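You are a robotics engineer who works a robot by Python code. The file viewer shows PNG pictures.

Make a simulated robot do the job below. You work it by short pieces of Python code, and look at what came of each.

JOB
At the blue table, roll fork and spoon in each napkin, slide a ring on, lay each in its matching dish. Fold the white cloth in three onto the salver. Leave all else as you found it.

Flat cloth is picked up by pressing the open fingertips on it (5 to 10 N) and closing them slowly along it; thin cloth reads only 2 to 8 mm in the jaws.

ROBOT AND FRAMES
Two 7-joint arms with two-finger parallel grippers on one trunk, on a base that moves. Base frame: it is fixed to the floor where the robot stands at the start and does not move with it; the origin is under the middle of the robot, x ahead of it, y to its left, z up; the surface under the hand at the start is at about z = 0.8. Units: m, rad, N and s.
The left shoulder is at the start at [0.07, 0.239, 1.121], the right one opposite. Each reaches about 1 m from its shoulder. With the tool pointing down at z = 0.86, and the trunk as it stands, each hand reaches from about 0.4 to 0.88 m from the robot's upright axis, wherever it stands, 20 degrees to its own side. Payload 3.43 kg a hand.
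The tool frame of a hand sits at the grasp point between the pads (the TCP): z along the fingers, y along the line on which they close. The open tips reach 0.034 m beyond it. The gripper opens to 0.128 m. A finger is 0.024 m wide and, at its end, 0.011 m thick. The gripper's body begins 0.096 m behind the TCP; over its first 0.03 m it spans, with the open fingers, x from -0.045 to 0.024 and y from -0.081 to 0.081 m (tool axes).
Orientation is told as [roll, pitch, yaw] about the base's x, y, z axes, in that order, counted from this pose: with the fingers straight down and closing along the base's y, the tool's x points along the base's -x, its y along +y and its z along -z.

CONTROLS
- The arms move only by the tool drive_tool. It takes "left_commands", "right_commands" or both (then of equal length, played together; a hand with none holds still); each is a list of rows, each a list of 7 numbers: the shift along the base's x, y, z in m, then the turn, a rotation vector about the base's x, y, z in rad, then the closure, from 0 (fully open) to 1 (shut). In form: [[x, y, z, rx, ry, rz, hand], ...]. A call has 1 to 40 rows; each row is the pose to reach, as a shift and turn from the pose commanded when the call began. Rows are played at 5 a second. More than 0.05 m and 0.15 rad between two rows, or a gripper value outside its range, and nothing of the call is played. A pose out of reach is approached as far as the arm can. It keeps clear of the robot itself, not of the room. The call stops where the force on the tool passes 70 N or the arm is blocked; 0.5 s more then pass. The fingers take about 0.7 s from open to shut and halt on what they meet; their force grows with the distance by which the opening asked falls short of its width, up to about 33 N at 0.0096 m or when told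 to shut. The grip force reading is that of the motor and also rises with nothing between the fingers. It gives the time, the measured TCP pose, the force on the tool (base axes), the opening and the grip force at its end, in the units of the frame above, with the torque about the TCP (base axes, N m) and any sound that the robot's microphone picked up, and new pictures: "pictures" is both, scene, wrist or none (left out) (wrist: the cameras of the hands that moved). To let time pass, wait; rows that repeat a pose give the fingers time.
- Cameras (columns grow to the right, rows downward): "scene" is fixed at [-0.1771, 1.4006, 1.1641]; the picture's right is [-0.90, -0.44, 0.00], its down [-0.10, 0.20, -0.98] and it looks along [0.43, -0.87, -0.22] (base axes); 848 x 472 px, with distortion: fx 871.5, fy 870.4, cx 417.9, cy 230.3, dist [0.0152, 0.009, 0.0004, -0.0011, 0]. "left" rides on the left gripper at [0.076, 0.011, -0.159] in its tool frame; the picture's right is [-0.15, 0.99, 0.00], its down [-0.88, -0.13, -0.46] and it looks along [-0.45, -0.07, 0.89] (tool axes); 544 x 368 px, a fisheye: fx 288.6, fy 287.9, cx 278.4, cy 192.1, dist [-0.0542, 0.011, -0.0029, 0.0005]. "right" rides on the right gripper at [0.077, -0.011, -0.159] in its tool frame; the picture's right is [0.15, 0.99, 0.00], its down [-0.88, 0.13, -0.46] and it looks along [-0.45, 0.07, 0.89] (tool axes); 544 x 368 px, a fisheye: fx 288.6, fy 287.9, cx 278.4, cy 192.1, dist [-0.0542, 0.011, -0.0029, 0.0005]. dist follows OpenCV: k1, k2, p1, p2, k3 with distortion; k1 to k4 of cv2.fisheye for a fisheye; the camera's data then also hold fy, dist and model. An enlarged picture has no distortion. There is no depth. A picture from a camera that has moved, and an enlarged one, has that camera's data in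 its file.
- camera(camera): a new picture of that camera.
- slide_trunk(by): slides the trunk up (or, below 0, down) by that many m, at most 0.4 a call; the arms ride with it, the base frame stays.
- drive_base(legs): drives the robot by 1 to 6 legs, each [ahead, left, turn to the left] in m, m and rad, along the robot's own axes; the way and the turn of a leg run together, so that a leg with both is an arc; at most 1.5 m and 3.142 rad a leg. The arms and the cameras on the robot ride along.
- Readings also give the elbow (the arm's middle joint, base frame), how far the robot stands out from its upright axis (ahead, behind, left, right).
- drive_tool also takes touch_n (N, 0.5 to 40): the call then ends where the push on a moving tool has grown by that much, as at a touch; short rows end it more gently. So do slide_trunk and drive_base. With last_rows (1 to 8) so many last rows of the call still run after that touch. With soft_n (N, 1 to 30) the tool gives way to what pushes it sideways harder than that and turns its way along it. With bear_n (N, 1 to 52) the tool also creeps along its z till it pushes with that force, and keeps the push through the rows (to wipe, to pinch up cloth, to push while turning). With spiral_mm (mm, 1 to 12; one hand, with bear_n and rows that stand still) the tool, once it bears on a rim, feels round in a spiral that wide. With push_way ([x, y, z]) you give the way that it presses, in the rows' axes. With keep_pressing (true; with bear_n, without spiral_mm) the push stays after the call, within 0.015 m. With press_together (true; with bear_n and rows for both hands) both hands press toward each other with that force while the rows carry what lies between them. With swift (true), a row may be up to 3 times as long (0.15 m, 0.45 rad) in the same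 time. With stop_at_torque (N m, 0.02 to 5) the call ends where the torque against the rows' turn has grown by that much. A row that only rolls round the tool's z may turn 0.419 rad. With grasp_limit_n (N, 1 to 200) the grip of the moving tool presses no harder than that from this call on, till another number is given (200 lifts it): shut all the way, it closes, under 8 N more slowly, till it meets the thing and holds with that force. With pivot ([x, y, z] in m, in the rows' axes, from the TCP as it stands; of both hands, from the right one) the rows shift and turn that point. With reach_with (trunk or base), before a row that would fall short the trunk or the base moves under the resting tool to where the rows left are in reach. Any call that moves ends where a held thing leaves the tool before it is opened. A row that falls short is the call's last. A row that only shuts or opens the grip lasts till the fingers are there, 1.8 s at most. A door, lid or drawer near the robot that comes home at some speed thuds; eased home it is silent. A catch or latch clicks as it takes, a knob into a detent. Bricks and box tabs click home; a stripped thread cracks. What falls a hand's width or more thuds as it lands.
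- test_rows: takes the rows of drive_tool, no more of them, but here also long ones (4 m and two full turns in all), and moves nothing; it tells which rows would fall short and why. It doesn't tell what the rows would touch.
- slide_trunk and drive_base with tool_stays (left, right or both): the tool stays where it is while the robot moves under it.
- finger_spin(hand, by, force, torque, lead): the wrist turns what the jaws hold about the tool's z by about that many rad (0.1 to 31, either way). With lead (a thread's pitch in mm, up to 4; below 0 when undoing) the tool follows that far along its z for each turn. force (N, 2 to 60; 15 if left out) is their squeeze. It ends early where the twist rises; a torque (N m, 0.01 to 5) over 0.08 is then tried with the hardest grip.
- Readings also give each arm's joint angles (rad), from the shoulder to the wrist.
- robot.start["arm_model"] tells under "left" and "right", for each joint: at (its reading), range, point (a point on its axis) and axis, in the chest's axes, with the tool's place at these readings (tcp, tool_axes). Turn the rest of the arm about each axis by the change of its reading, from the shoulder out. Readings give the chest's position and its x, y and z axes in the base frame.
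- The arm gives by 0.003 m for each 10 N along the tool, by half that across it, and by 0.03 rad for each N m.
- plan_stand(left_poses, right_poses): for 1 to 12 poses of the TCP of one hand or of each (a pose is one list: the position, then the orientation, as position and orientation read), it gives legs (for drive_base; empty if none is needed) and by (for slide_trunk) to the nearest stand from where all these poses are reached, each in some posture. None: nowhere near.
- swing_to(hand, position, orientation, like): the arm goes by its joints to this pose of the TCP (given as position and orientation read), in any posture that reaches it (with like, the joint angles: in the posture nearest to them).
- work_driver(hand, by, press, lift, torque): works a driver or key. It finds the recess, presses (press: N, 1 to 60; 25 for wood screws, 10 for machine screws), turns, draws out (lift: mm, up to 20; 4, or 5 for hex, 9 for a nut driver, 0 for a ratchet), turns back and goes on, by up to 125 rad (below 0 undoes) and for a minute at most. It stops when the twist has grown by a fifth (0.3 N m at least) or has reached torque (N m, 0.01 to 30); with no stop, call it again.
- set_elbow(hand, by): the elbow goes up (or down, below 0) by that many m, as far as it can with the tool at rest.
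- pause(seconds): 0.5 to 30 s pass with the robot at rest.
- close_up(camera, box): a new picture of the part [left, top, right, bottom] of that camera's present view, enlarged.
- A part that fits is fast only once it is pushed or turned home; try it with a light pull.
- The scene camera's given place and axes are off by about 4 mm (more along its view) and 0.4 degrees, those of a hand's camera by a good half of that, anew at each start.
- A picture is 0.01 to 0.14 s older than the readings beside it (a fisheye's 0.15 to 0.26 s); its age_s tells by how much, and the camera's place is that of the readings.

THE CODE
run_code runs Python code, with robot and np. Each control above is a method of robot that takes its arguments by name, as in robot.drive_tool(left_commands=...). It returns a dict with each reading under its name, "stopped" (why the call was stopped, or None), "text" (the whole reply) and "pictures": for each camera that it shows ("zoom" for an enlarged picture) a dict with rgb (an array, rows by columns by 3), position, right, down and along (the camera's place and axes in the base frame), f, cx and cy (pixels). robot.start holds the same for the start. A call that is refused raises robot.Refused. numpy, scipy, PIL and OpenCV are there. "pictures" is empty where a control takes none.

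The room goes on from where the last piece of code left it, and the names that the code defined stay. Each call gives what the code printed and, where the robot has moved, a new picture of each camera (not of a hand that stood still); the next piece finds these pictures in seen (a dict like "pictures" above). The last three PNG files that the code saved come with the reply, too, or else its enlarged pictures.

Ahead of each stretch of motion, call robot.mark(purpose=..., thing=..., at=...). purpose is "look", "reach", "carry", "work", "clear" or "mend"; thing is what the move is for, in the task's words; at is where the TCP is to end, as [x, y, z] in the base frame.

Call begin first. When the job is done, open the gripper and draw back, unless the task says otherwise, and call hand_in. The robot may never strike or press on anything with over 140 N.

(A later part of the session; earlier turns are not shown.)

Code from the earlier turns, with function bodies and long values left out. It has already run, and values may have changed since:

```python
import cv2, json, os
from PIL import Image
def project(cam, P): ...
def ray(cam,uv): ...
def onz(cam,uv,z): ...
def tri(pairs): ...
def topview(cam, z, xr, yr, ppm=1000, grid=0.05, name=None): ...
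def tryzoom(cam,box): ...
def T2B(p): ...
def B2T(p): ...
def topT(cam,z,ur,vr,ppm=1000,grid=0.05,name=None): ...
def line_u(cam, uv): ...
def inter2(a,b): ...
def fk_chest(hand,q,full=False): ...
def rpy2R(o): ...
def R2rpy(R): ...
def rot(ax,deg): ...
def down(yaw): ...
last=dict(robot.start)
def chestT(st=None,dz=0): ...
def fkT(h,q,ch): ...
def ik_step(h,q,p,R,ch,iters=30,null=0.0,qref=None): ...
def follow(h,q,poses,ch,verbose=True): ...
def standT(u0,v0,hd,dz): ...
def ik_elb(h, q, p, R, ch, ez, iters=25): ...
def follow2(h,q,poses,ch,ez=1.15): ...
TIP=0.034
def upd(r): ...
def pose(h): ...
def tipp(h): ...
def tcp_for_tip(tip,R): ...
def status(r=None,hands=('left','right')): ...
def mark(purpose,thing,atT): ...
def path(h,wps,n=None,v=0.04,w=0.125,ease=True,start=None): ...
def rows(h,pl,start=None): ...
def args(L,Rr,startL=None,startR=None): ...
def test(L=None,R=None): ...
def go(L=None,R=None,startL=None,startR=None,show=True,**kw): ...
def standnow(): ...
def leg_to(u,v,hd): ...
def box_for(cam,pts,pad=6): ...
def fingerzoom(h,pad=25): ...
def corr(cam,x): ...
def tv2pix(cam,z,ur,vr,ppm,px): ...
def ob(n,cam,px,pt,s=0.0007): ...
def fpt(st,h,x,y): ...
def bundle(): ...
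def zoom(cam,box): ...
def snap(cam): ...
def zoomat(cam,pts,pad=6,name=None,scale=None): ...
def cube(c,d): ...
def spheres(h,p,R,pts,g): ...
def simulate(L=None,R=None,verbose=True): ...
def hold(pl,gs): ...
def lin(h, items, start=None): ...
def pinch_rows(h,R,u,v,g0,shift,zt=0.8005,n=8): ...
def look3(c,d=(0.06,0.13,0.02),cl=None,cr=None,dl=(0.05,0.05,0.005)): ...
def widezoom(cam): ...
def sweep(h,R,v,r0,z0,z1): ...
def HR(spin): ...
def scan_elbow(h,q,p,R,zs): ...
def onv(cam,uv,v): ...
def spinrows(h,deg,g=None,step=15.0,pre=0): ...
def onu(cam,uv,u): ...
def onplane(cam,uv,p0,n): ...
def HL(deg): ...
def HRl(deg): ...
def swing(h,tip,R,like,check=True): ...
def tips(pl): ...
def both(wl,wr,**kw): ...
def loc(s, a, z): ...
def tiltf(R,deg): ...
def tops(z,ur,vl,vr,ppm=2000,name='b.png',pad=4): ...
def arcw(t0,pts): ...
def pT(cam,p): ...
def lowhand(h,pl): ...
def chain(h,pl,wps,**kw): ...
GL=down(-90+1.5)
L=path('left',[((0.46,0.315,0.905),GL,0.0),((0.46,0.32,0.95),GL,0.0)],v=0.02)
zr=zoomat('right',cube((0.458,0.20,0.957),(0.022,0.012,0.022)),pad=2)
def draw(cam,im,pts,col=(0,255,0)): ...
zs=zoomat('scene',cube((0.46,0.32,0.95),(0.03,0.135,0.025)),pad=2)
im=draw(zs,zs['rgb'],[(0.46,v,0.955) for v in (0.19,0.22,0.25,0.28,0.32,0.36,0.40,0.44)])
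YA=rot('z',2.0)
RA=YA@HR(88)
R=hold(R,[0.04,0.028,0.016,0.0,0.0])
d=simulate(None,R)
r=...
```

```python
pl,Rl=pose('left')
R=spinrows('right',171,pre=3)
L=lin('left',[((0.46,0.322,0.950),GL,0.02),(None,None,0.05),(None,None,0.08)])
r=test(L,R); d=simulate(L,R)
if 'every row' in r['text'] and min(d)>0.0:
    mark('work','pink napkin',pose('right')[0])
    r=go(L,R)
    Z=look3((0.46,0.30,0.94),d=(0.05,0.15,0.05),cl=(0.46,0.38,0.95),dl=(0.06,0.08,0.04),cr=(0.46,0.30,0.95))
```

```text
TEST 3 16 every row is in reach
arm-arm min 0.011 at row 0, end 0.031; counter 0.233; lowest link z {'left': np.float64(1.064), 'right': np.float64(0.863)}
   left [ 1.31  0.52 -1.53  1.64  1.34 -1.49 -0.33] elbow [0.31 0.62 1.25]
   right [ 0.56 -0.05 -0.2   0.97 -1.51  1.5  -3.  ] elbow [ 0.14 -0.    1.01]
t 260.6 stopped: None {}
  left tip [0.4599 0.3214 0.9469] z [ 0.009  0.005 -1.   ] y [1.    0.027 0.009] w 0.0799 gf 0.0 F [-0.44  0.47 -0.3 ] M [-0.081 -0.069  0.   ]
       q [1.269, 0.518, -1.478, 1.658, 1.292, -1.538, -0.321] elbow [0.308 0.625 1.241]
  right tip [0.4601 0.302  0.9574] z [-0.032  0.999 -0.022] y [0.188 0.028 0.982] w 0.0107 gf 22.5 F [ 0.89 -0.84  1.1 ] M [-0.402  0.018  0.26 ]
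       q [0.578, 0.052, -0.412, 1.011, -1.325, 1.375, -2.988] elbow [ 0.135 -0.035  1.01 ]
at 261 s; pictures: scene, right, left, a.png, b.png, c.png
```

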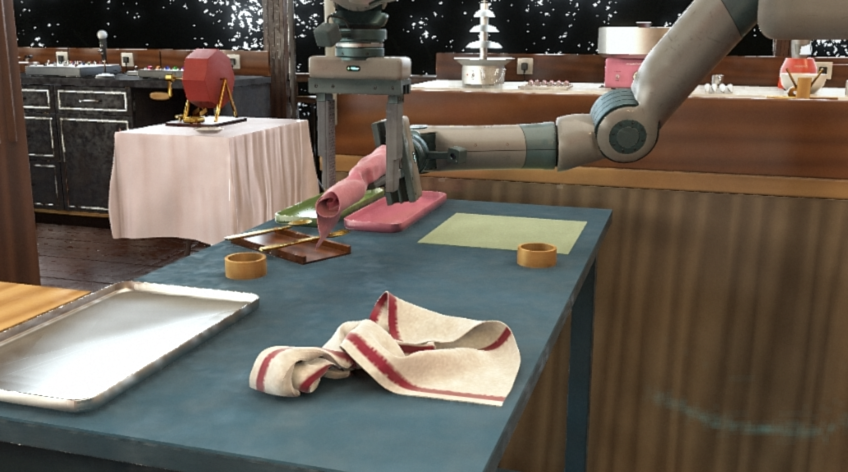

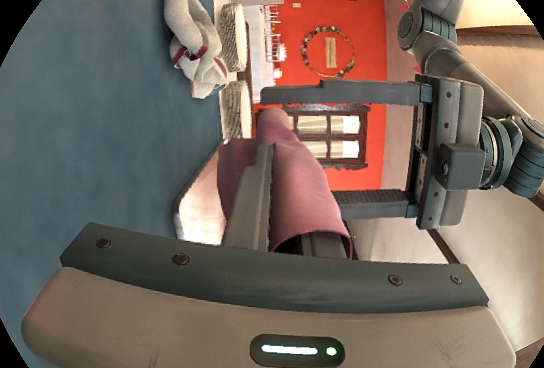

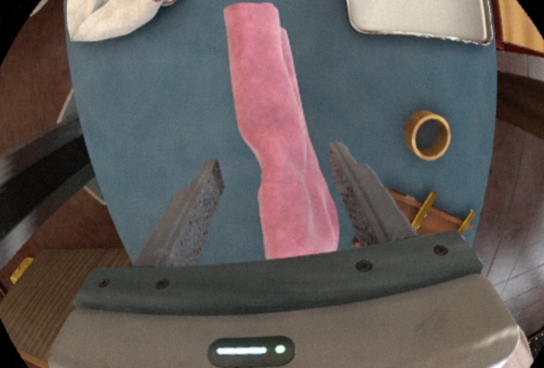

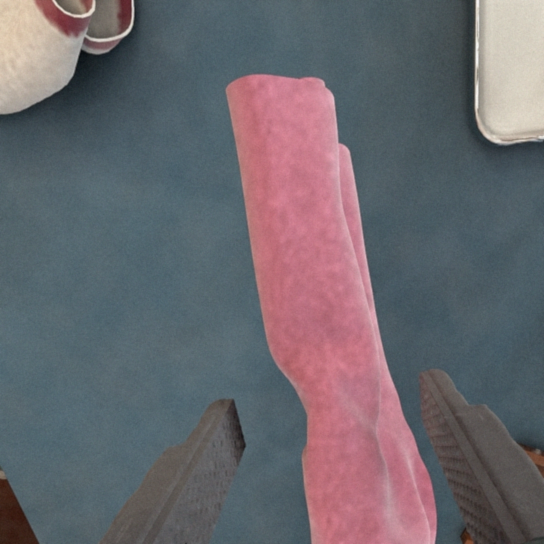

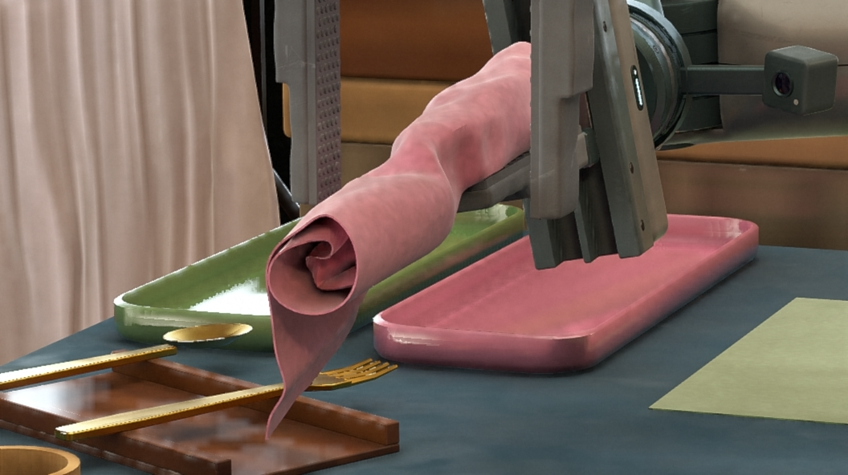

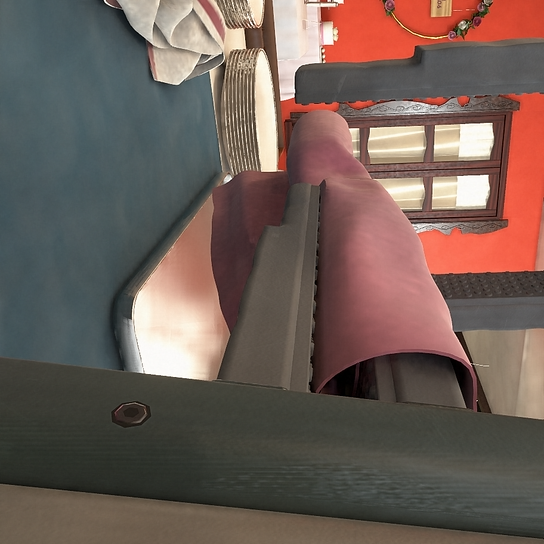

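```python
Zs=tops(0.957,(0.40,0.52),(0.29,0.47),None,ppm=3500,name='a.png')
```

```text
at 261 s; pictures: a.png
```

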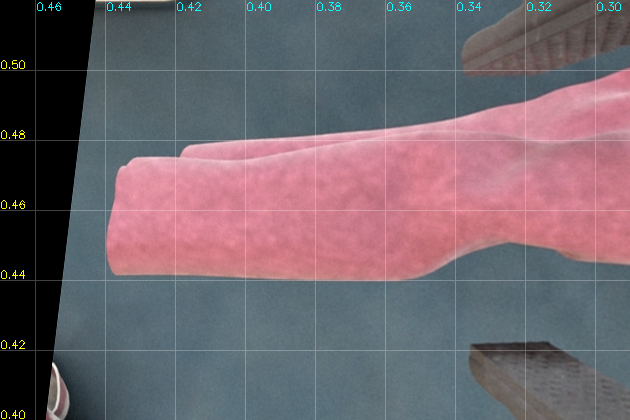

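```python
L=lin('left',[((0.46,0.322,0.944),GL,0.066),((0.4598,0.322,0.942),None,0.05),(None,None,0.036),(None,None,0.022),(None,None,0.0),(None,None,0.0)])
r=test(L,None)
if 'every row' in r['text']:
    mark('work','pink napkin',(0.46,0.322,0.976))
    r=go(L,None); status(hands=['right'])
    Z=look3((0.46,0.30,0.94),d=(0.05,0.15,0.05),cl=(0.46,0.38,0.95),dl=(0.06,0.08,0.04),cr=(0.46,0.30,0.95))
```

```text
TEST 6 0 every row is in reach
t 263.2 stopped: None {}
  left tip [0.46   0.3225 0.9422] z [-0.007 -0.    -1.   ] y [ 1.     0.03  -0.007] w 0.0144 gf 24.5 F [0.06 0.4  0.5 ] M [-0.108 -0.045  0.06 ]
       q [1.262, 0.518, -1.475, 1.642, 1.302, -1.531, -0.335] elbow [0.307 0.625 1.238]
t 263.2 stopped: None {}
  right tip [0.4601 0.3021 0.9574] z [-0.03   0.999 -0.022] y [0.187 0.028 0.982] w 0.0107 gf 22.4 F [ 0.7  -0.71  0.8 ] M [-0.427 -0.018  0.24 ]
       q [0.576, 0.052, -0.412, 1.012, -1.325, 1.374, -2.988] elbow [ 0.135 -0.035  1.01 ]
at 263 s; pictures: scene, left, a.png, b.png, c.png
```

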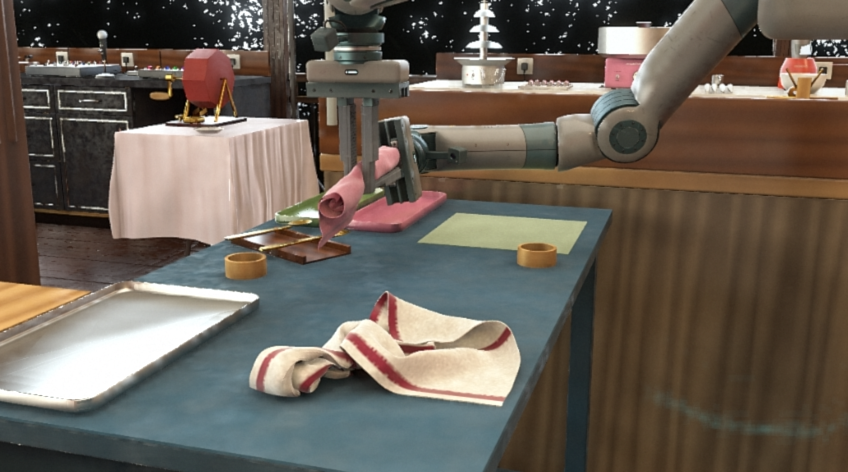

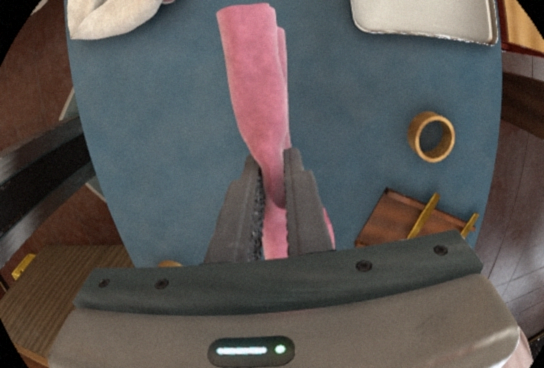

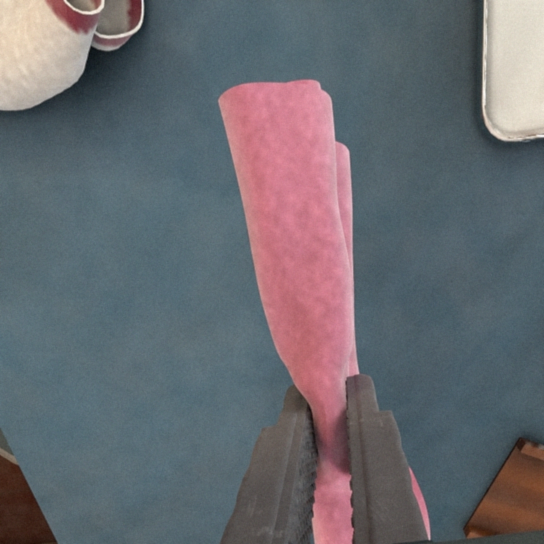

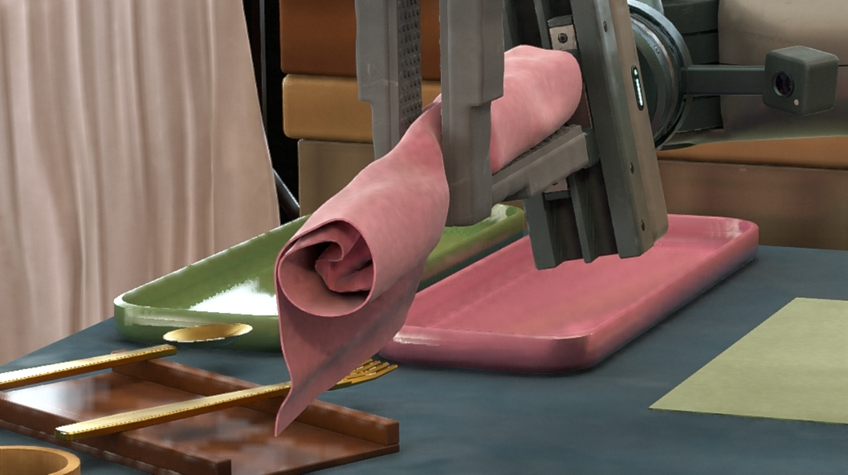

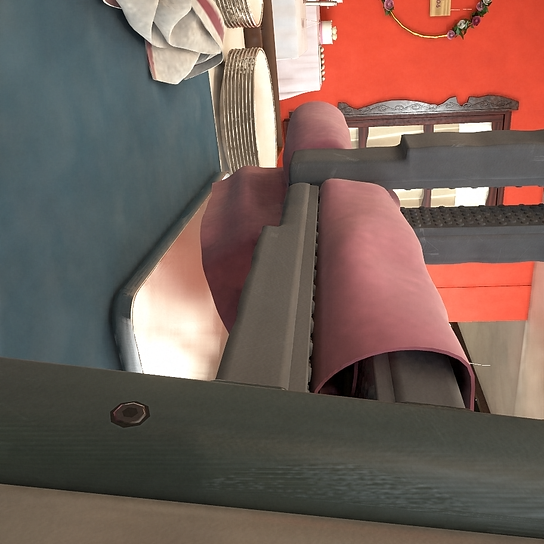

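```python
def RAs(s): return YA@HR(s)
ax=YA@np.array([0,1,0.]); P0=np.array([0.460,0.302,0.957])
Ra=lin('right',[(None,None,0.018)])
R=chain('right',Ra,[(P0-0.02*ax,RAs(254),0.026,2),(P0-0.035*ax,RAs(215),0.042),(P0-0.035*ax,RAs(140),0.046),(P0-0.012*ax,RAs(95),0.046),(P0,RAs(80),0.044)],w=0.135)
r=test(None,R); d=simulate(None,R)
if 'every row' in r['text'] and min(d)>0.0:
    mark('work','pink napkin',P0-TIP*ax)
    r=go(None,R); status(hands=['left'])
    Z=look3((0.46,0.30,0.94),d=(0.05,0.15,0.05),cl=(0.46,0.38,0.95),dl=(0.06,0.08,0.04),cr=(0.46,0.26,0.95))
```

```text
TEST 0 27 every row is in reach
arm-arm min 0.006 at row 0, end 0.007; counter 0.212; lowest link z {'left': np.float64(1.056), 'right': np.float64(0.861)}
   left [ 1.31  0.52 -1.56  1.63  1.35 -1.47 -0.34] elbow [0.31 0.62 1.25]
   right [ 0.7   0.19 -0.83  0.96 -0.89  1.19 -0.01] elbow [ 0.16 -0.09  1.04]
t 270.0 stopped: None {}
  right tip [0.4603 0.3021 0.9565] z [-0.033  0.999 -0.004] y [-0.175 -0.009 -0.985] w 0.0448 gf 0.0 F [ 1.16 -1.08  2.1 ] M [-0.315 -0.014  0.3  ]
       q [0.644, 0.15, -0.679, 0.983, -1.042, 1.244, 0.052] elbow [ 0.15  -0.071  1.027]
t 270.0 stopped: None {}
  left tip [0.46   0.3224 0.9417] z [-0.005 -0.    -1.   ] y [ 1.     0.029 -0.005] w 0.0137 gf 22.0 F [-0.04  0.41  0.1 ] M [-0.041 -0.004 -0.01 ]
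       q [1.26, 0.518, -1.475, 1.642, 1.3, -1.531, -0.337] elbow [0.307 0.625 1.238]
at 270 s; pictures: scene, right, a.png, b.png, c.png
```

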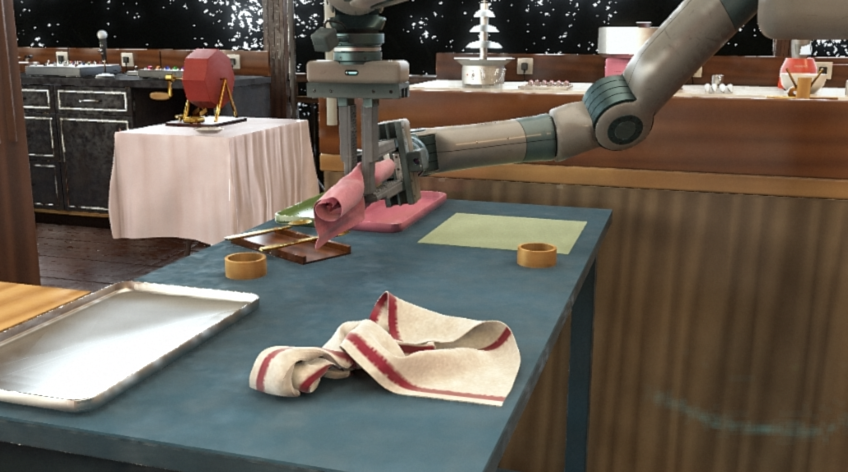

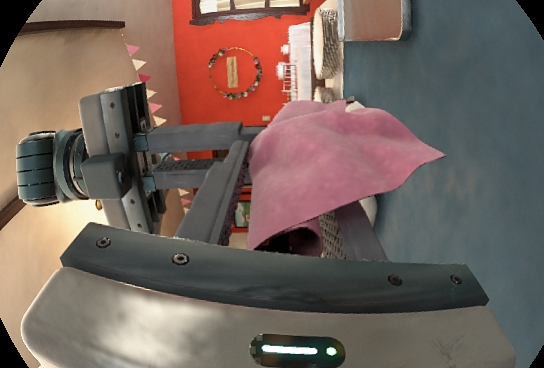

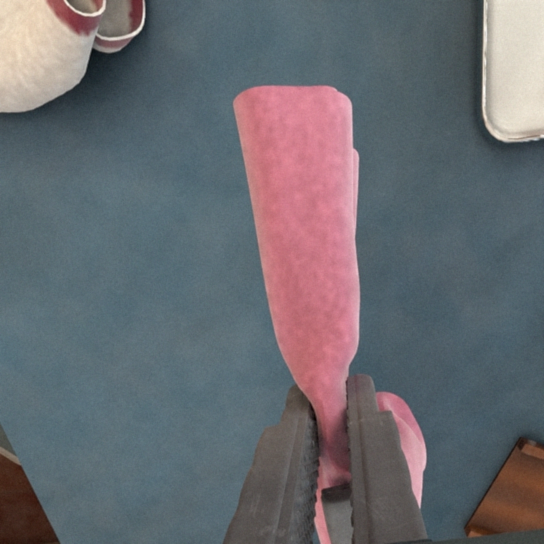

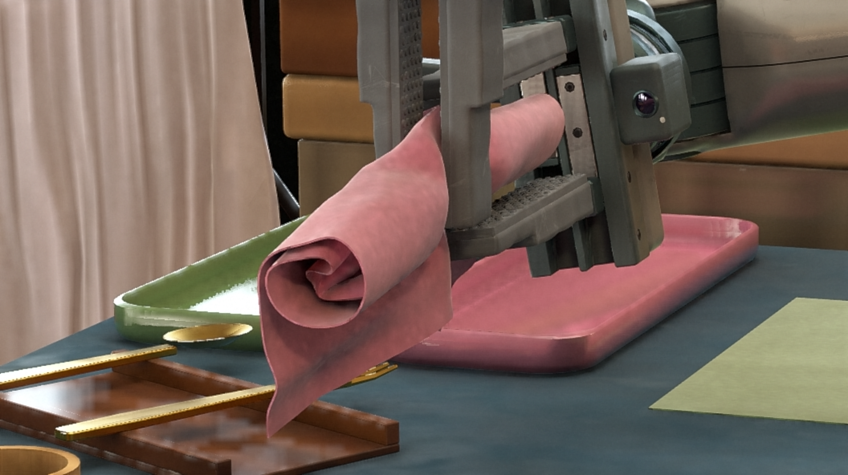

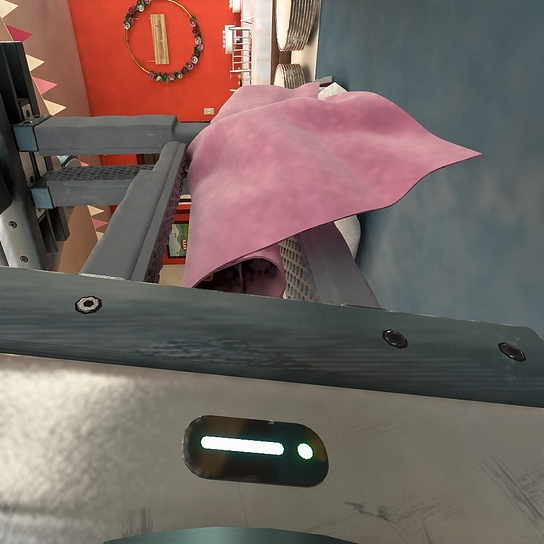

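```python
R=lin('right',[(None,None,0.032),(None,None,0.02),(None,None,0.0),(None,None,0.0)])
r=go(None,R); status(hands=['left'])
if 0.008<last['right_gripper_width']<0.022:
    R=spinrows('right',179,pre=3)
    L=lin('left',[((0.46,0.322,0.942),GL,0.02),(None,None,0.05),(None,None,0.085)])
    r=test(L,R); d=simulate(L,R)
    z=zoomat('scene',cube((0.46,0.30,0.94),(0.05,0.15,0.05)),name='b.png')
```

```text
t 273.2 stopped: None {}
  right tip [0.4602 0.3017 0.9561] z [-0.034  0.999 -0.002] y [-0.172 -0.008 -0.985] w 0.0118 gf 20.1 F [ 1.69 -2.27  3.8 ] M [-0.319 -0.105  0.25 ]
       q [0.644, 0.15, -0.679, 0.979, -1.04, 1.246, 0.047] elbow [ 0.149 -0.07   1.027]
t 273.2 stopped: None {}
  left tip [0.4598 0.3229 0.9409] z [-0.009  0.002 -1.   ] y [ 1.     0.029 -0.009] w 0.0141 gf 21.9 F [-0.63  1.91  0.  ] M [-0.034  0.116 -0.03 ]
       q [1.26, 0.518, -1.477, 1.639, 1.3, -1.531, -0.339] elbow [0.307 0.624 1.237]
TEST 3 16 every row is in reach
arm-arm min 0.010 at row 0, end 0.033; counter 0.234; lowest link z {'left': np.float64(1.056), 'right': np.float64(0.861)}
   left [ 1.29  0.52 -1.53  1.63  1.32 -1.49 -0.34] elbow [0.31 0.62 1.25]
   right [ 0.56 -0.07 -0.15  0.95 -1.55  1.53 -3.  ] elbow [0.14 0.01 1.01]
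at 273 s; pictures: scene, right, b.png
```

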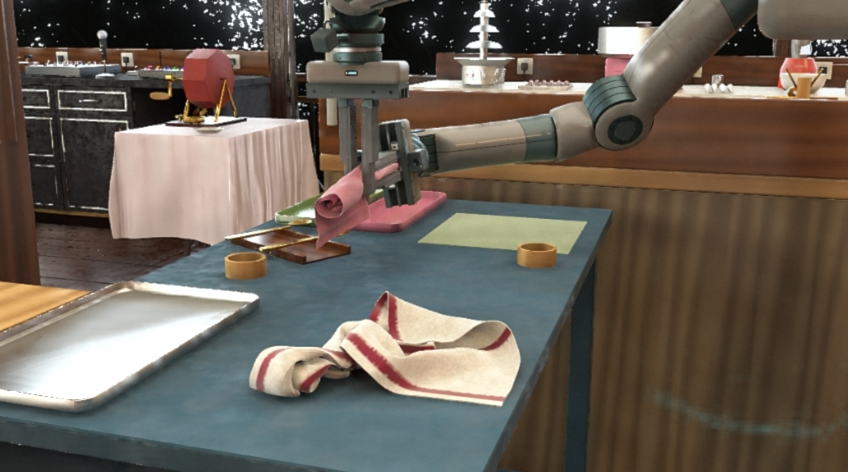

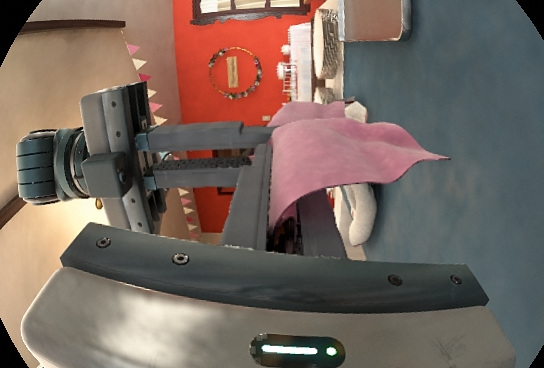

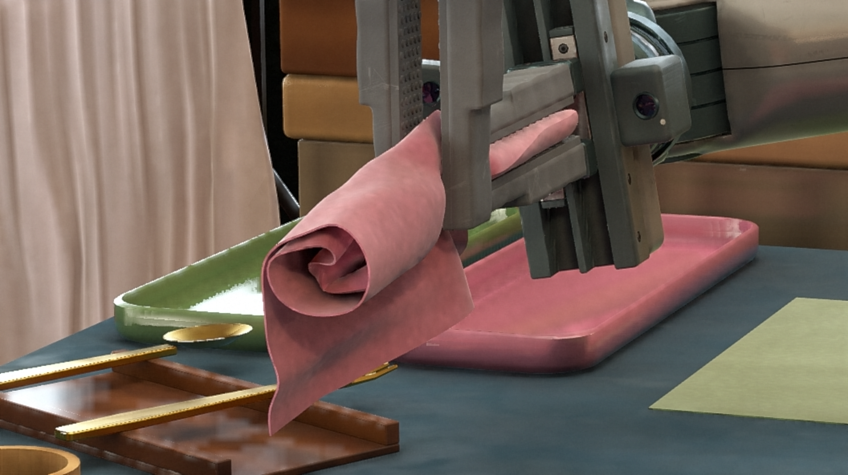

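```python
if 'every row' in r['text'] and min(d)>0.0:
    mark('work','pink napkin',pose('right')[0])
    r=go(L,R)
    Z=look3((0.46,0.30,0.95),d=(0.05,0.15,0.04),cl=(0.46,0.35,0.95),dl=(0.06,0.10,0.03),cr=(0.46,0.28,0.96))
```

```text
t 278.1 stopped: None {}
  left tip [0.4602 0.3211 0.9431] z [ 0.003 -0.003 -1.   ] y [1.    0.027 0.003] w 0.0847 gf 0.1 F [-0.55  0.38 -0.2 ] M [-0.068 -0.121 -0.01 ]
       q [1.262, 0.52, -1.475, 1.651, 1.292, -1.527, -0.332] elbow [0.307 0.625 1.238]
  right tip [0.4599 0.302  0.9563] z [-0.033  0.999 -0.004] y [0.189 0.01  0.982] w 0.0115 gf 18.6 F [ 1.04 -1.16  2.2 ] M [-0.416 -0.01   0.29 ]
       q [0.56, -0.009, -0.278, 0.984, -1.431, 1.459, -2.997] elbow [ 0.133 -0.012  1.007]
at 278 s; pictures: scene, right, left, a.png, b.png, c.png
```

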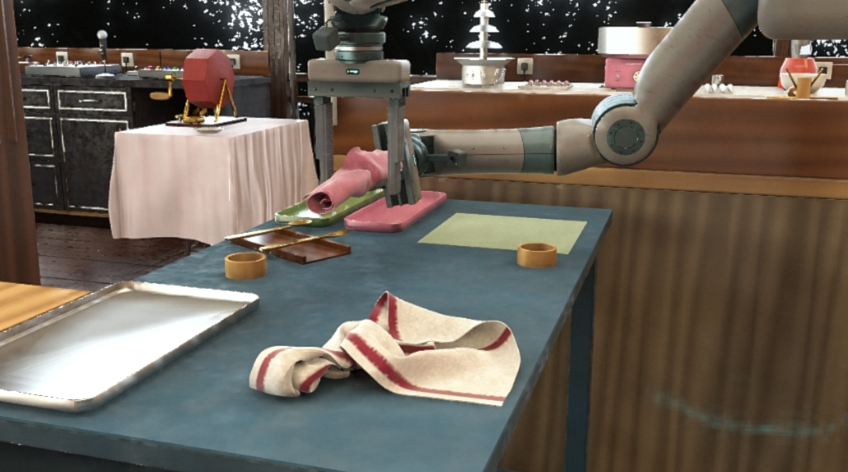

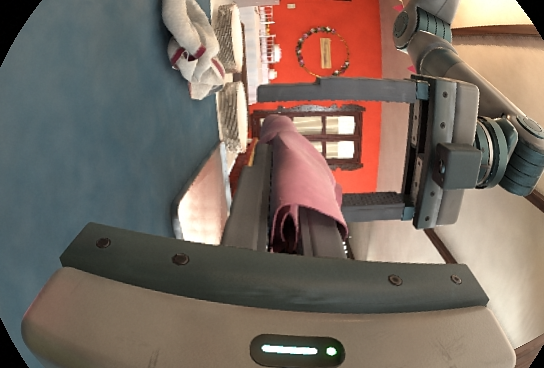

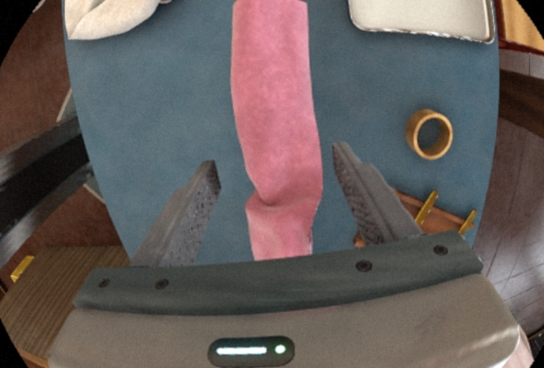

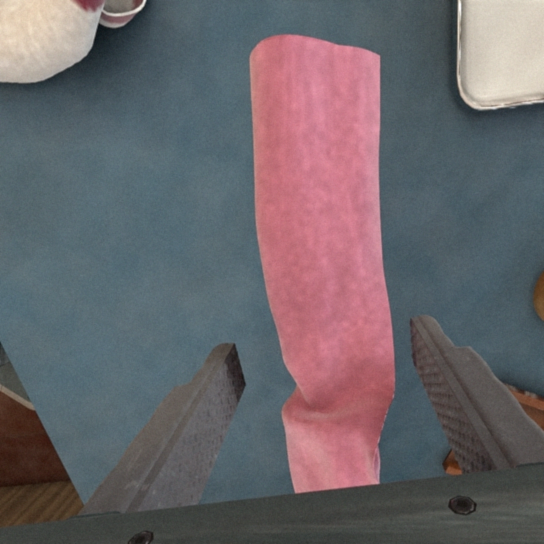

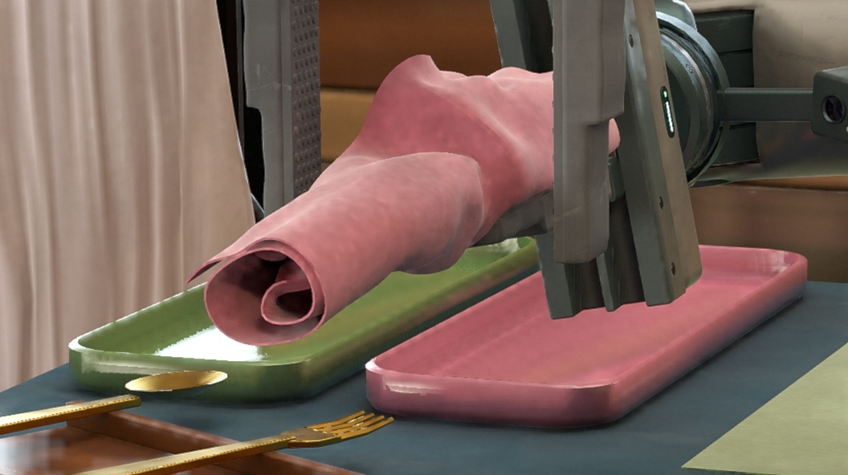

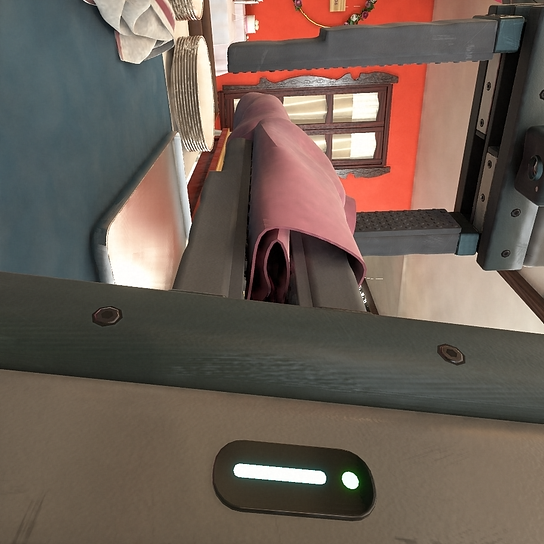

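```python
R=spinrows('right',-79)
r=test(None,R); d=simulate(None,R)
if 'every row' in r['text'] and min(d)>0.0:
    mark('work','pink napkin',pose('right')[0])
    r=go(None,R)
    Zs=tops(0.957,(0.40,0.52),(0.29,0.47),None,ppm=3500,name='a.png')
    z=zoomat('scene',cube((0.46,0.30,0.95),(0.05,0.15,0.04)),name='b.png')
    z=zoomat('right',cube((0.46,0.28,0.96),(0.05,0.08,0.02)),name='c.png')
```

```text
TEST 0 7 every row is in reach
arm-arm min 0.027 at row 5, end 0.027; counter 0.223; lowest link z {'left': np.float64(1.057), 'right': np.float64(0.862)}
   left [ 1.27  0.52 -1.5   1.64  1.31 -1.51 -0.34] elbow [0.31 0.62 1.24]
   right [ 0.68  0.17 -0.78  0.96 -0.95  1.21 -1.73] elbow [ 0.16 -0.08  1.03]
t 280.2 stopped: None {}
  right tip [0.46   0.302  0.9565] z [-0.034  0.999 -0.005] y [0.999 0.034 0.002] w 0.0115 gf 18.7 F [ 1.07 -0.97  2.2 ] M [-0.412 -0.051  0.28 ]
       q [0.569, 0.021, -0.344, 0.986, -1.368, 1.421, -1.623] elbow [ 0.134 -0.023  1.008]
at 280 s; pictures: scene, right, a.png, b.png, c.png
```

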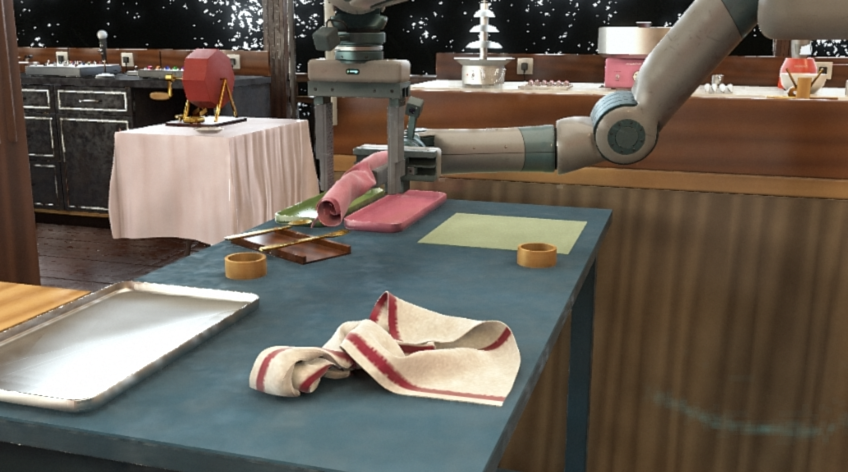

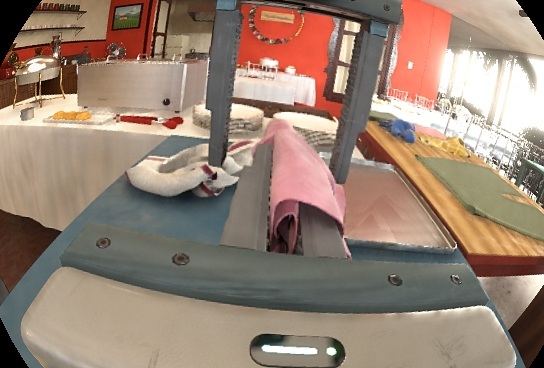

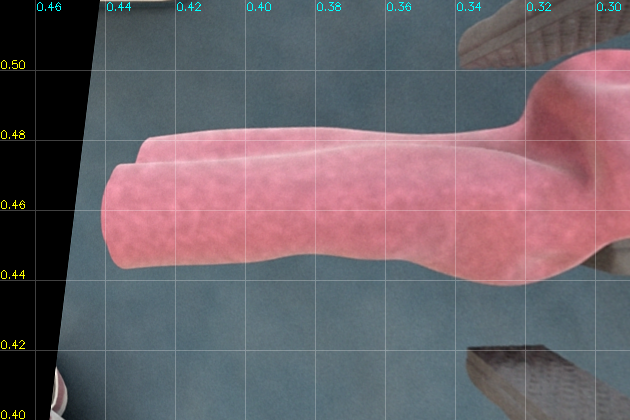

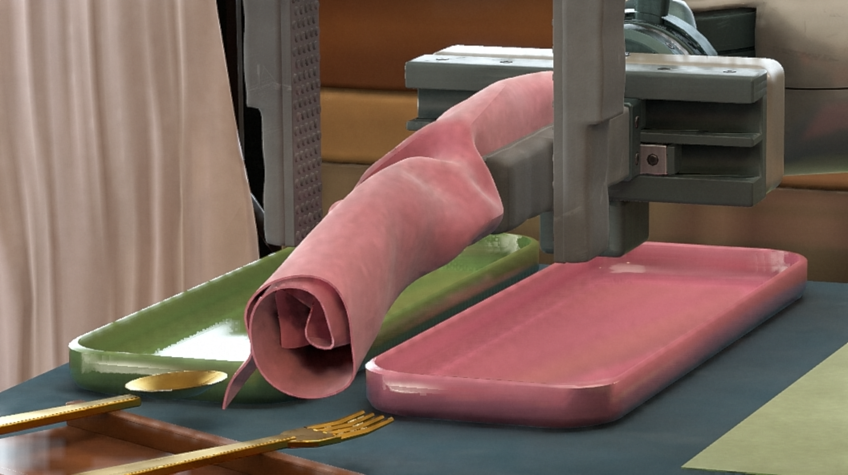

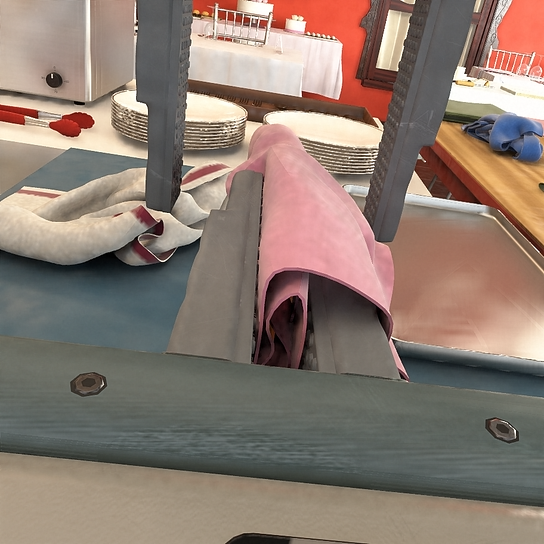

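```python
z=zoomat('scene',cube((0.46,0.30,0.95),(0.05,0.15,0.04)))
for px in [(305,337),(300,275),(310,398),(222,408)]:
    print(px,np.round(onv(z,px,0.442),4))
for px in [(415,157),(470,160),(502,222),(440,265)]:
    print(px,np.round(onv(z,px,0.325),4),np.round(onv(z,px,0.35),4))
```

```text
(305, 337) [[0.4533 0.442  0.9388]]
(300, 275) [[0.4545 0.442  0.9568]]
(310, 398) [[0.4521 0.442  0.921 ]]
(222, 408) [[0.4797 0.442  0.9161]]
(415, 157) [[0.4654 0.325  0.9726]] [[0.4554 0.35   0.9769]]
(470, 160) [[0.4469 0.325  0.9726]] [[0.4374 0.35   0.9769]]
(502, 222) [[0.4364 0.325  0.9536]] [[0.4272 0.35   0.9583]]
(440, 265) [[0.4573 0.325  0.9386]] [[0.4476 0.35   0.9437]]
at 280 s; pictures: 510_zoom.png
```

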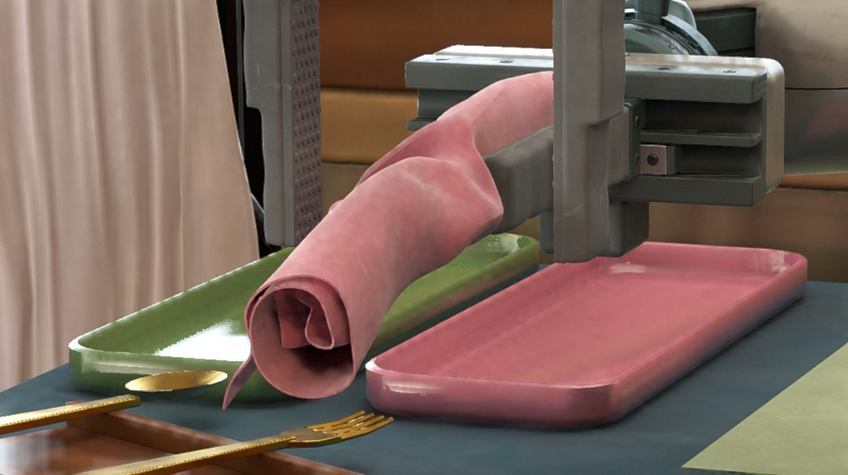

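```python
L=lin('left',[((0.4605,0.322,0.939),GL,0.07),((0.4598,0.322,0.937),None,0.055),(None,None,0.04),(None,None,0.026),(None,None,0.0),(None,None,0.0)])
r=test(L,None)
if 'every row' in r['text']:
    mark('work','pink napkin',(0.46,0.322,0.971))
    r=go(L,None); status(hands=['right'])
    Z=look3((0.46,0.30,0.95),d=(0.05,0.15,0.04),cl=(0.46,0.36,0.95),dl=(0.05,0.08,0.02),cr=(0.46,0.28,0.96))
```

```text
TEST 6 0 every row is in reach
t 288.3 stopped: None {}
  left tip [0.452  0.3228 0.9377] z [-0.012  0.007 -1.   ] y [ 0.999  0.032 -0.012] w 0.0118 gf 25.1 F [-14.12   2.27   0.1 ] M [0.018 0.189 0.19 ]
       q [1.262, 0.515, -1.496, 1.637, 1.306, -1.522, -0.328] elbow [0.307 0.623 1.237]
t 288.3 stopped: None {}
  right tip [0.4525 0.3016 0.9562] z [-0.045  0.999 -0.007] y [0.999 0.045 0.005] w 0.0115 gf 18.9 F [-14.72  -3.2    2.1 ] M [-0.44  -0.107  0.54 ]
       q [0.571, 0.021, -0.346, 0.977, -1.368, 1.431, -1.63] elbow [ 0.134 -0.023  1.009]
at 289 s; pictures: scene, right, left, a.png, b.png, c.png
```

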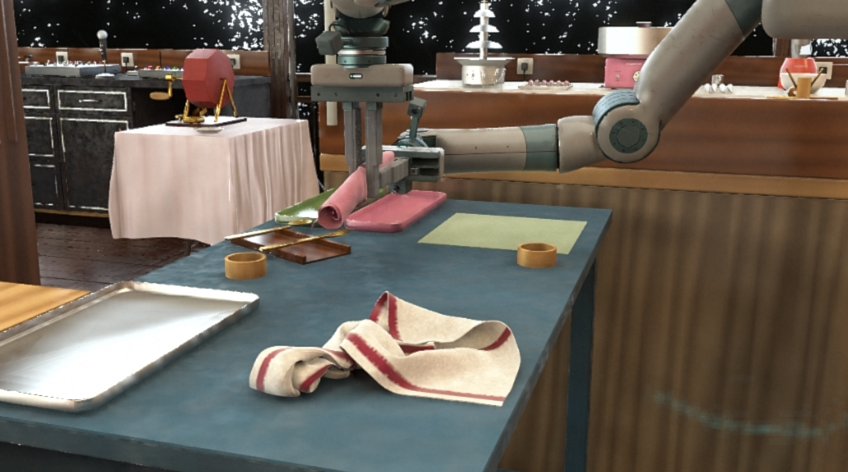

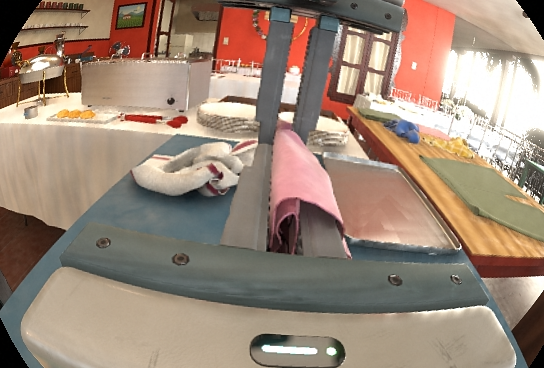

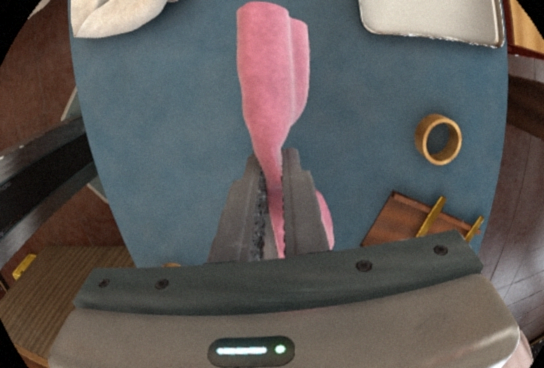

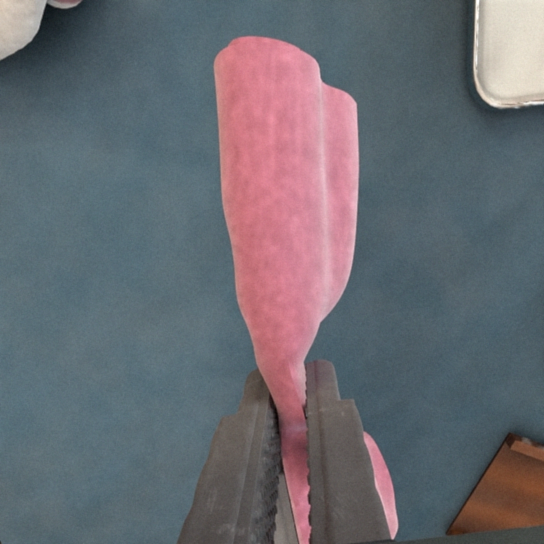

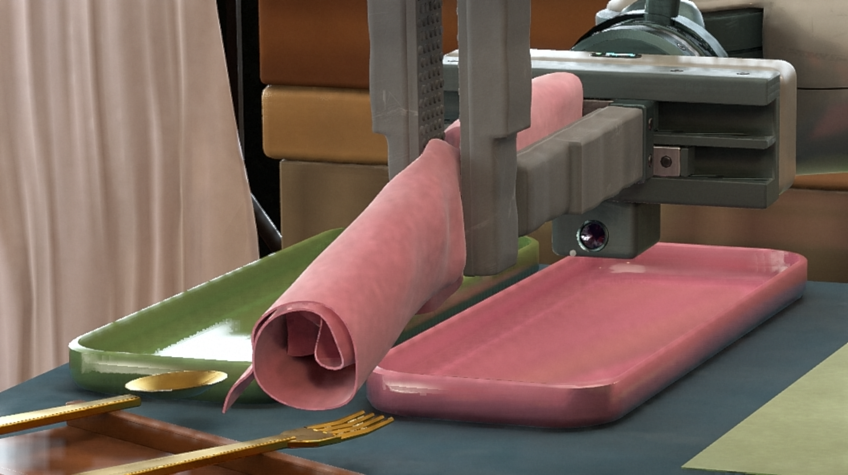

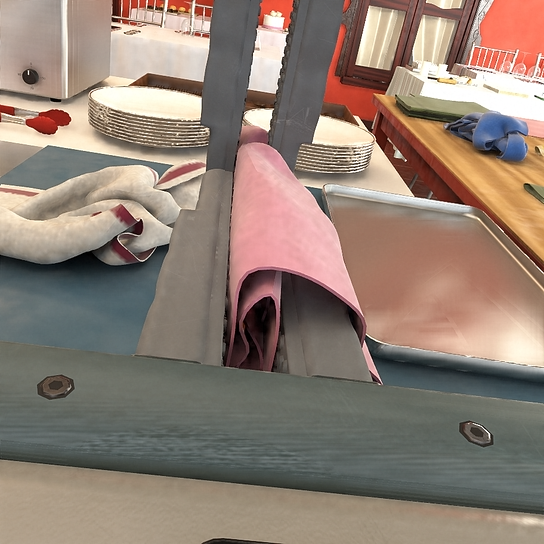

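```python
cmdR=(tcp_for_tip((0.46,0.302,0.9565),RAs(180)),RAs(180))
R=lin('right',[(None,None,0.02),(np.array([0.46,0.302,0.9565])-0.006*ax,None,0.022),(np.array([0.46,0.302,0.9565])-0.018*ax,None,0.024)],start=cmdR)
print(np.round(rows('right',R,cmdR),4))
mark('clear','pink napkin',(0.465,0.12,0.957))
r=go(None,R,startR=cmdR); status(hands=['left'])
Z=look3((0.46,0.30,0.95),d=(0.05,0.15,0.04),cl=(0.46,0.36,0.95),dl=(0.05,0.08,0.02),cr=(0.46,0.28,0.96))
```

```text
[[ 0.      0.      0.      0.      0.      0.      0.8438]
 [ 0.0011 -0.0059  0.      0.      0.      0.      0.8281]
 [ 0.0032 -0.0177  0.      0.      0.      0.      0.8125]]
t 292.2 stopped: None {}
  right tip [0.4614 0.2837 0.9565] z [-0.032  0.999  0.002] y [ 0.999  0.032 -0.001] w 0.0244 gf 0.0 F [ 1.3 -0.8  2. ] M [-0.314 -0.005  0.36 ]
       q [0.574, 0.044, -0.337, 0.977, -1.346, 1.443, -1.63] elbow [ 0.135 -0.034  1.01 ]
t 292.2 stopped: None {}
  left tip [0.4596 0.3225 0.9371] z [ 0.004  0.003 -1.   ] y [1.    0.025 0.004] w 0.0118 gf 25.0 F [-0.66  0.3  -0.4 ] M [-0.069 -0.192 -0.01 ]
       q [1.264, 0.518, -1.496, 1.648, 1.292, -1.513, -0.328] elbow [0.307 0.625 1.238]
at 293 s; pictures: scene, right, left, a.png, b.png, c.png
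```

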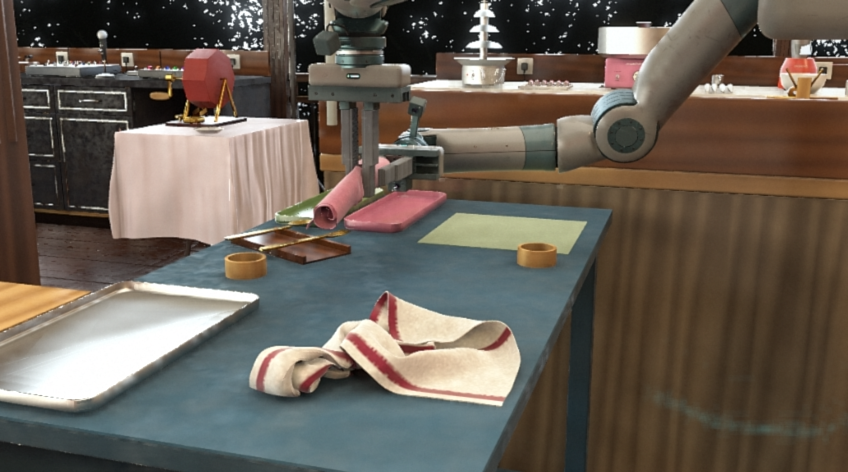

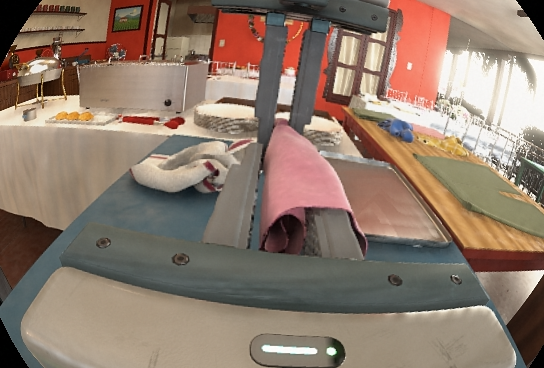

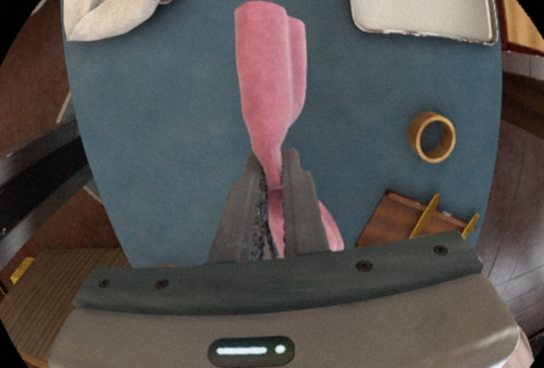

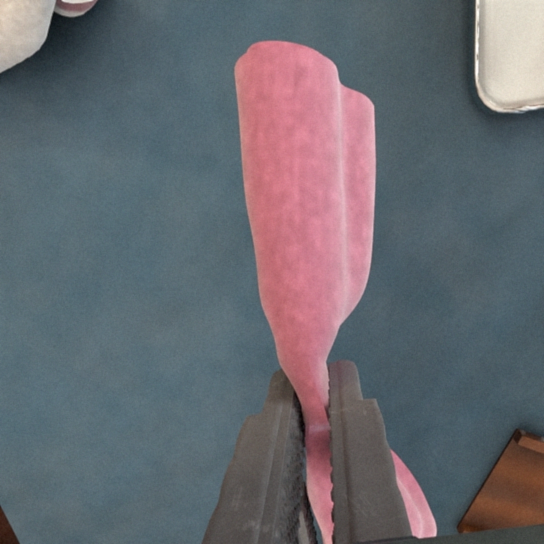

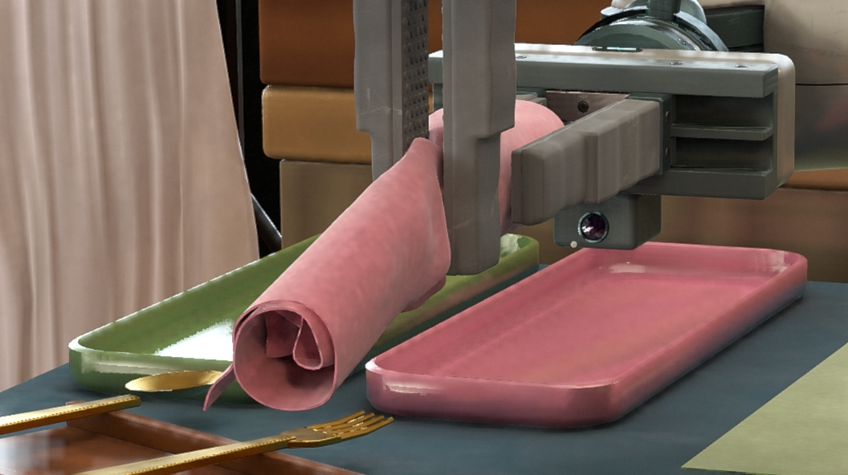

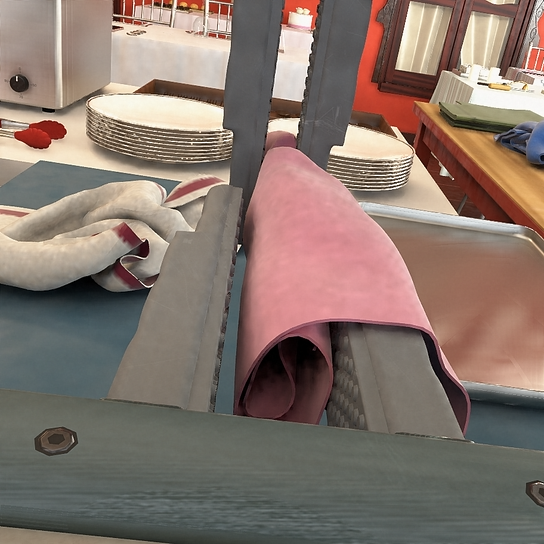

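```python
R=path('right',[((0.4645,0.20,0.9565),RAs(180),0.024),((0.466,0.155,0.9565),RAs(180),0.024)],v=0.022)
r=test(None,R); d=simulate(None,R)
if 'every row' in r['text']:
    r=go(None,R); status(hands=['left'])
    Z=look3((0.46,0.30,0.95),d=(0.05,0.15,0.04),cl=(0.46,0.36,0.95),dl=(0.05,0.08,0.02),cr=(0.46,0.25,0.95))
```

```text
TEST 0 8 every row is in reach
arm-arm min 0.035 at row 0, end 0.154; counter 0.194; lowest link z {'left': np.float64(1.051), 'right': np.float64(0.906)}
   left [ 1.28  0.52 -1.52  1.63  1.31 -1.49 -0.34] elbow [0.31 0.62 1.24]
   right [ 0.63  0.22 -0.34  0.86 -1.2   1.59 -1.7 ] elbow [ 0.15 -0.11  1.03]
t 295.3 stopped: None {}
  right tip [0.4657 0.1548 0.9566] z [-0.032  0.999  0.002] y [ 0.999  0.032 -0.   ] w 0.0244 gf 0.1 F [ 1.13 -0.57  2.4 ] M [-0.388 -0.024  0.3  ]
       q [0.616, 0.204, -0.29, 0.89, -1.241, 1.604, -1.686] elbow [ 0.139 -0.104  1.027]
t 295.3 stopped: None {}
  left tip [0.4594 0.3219 0.9373] z [ 0.004  0.003 -1.   ] y [1.    0.025 0.004] w 0.0118 gf 25.5 F [-0.37  0.26 -0.4 ] M [-0.051 -0.144 -0.01 ]
       q [1.264, 0.518, -1.496, 1.648, 1.29, -1.513, -0.328] elbow [0.307 0.625 1.238]
at 296 s; pictures: scene, right, a.png, b.png, c.png
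```

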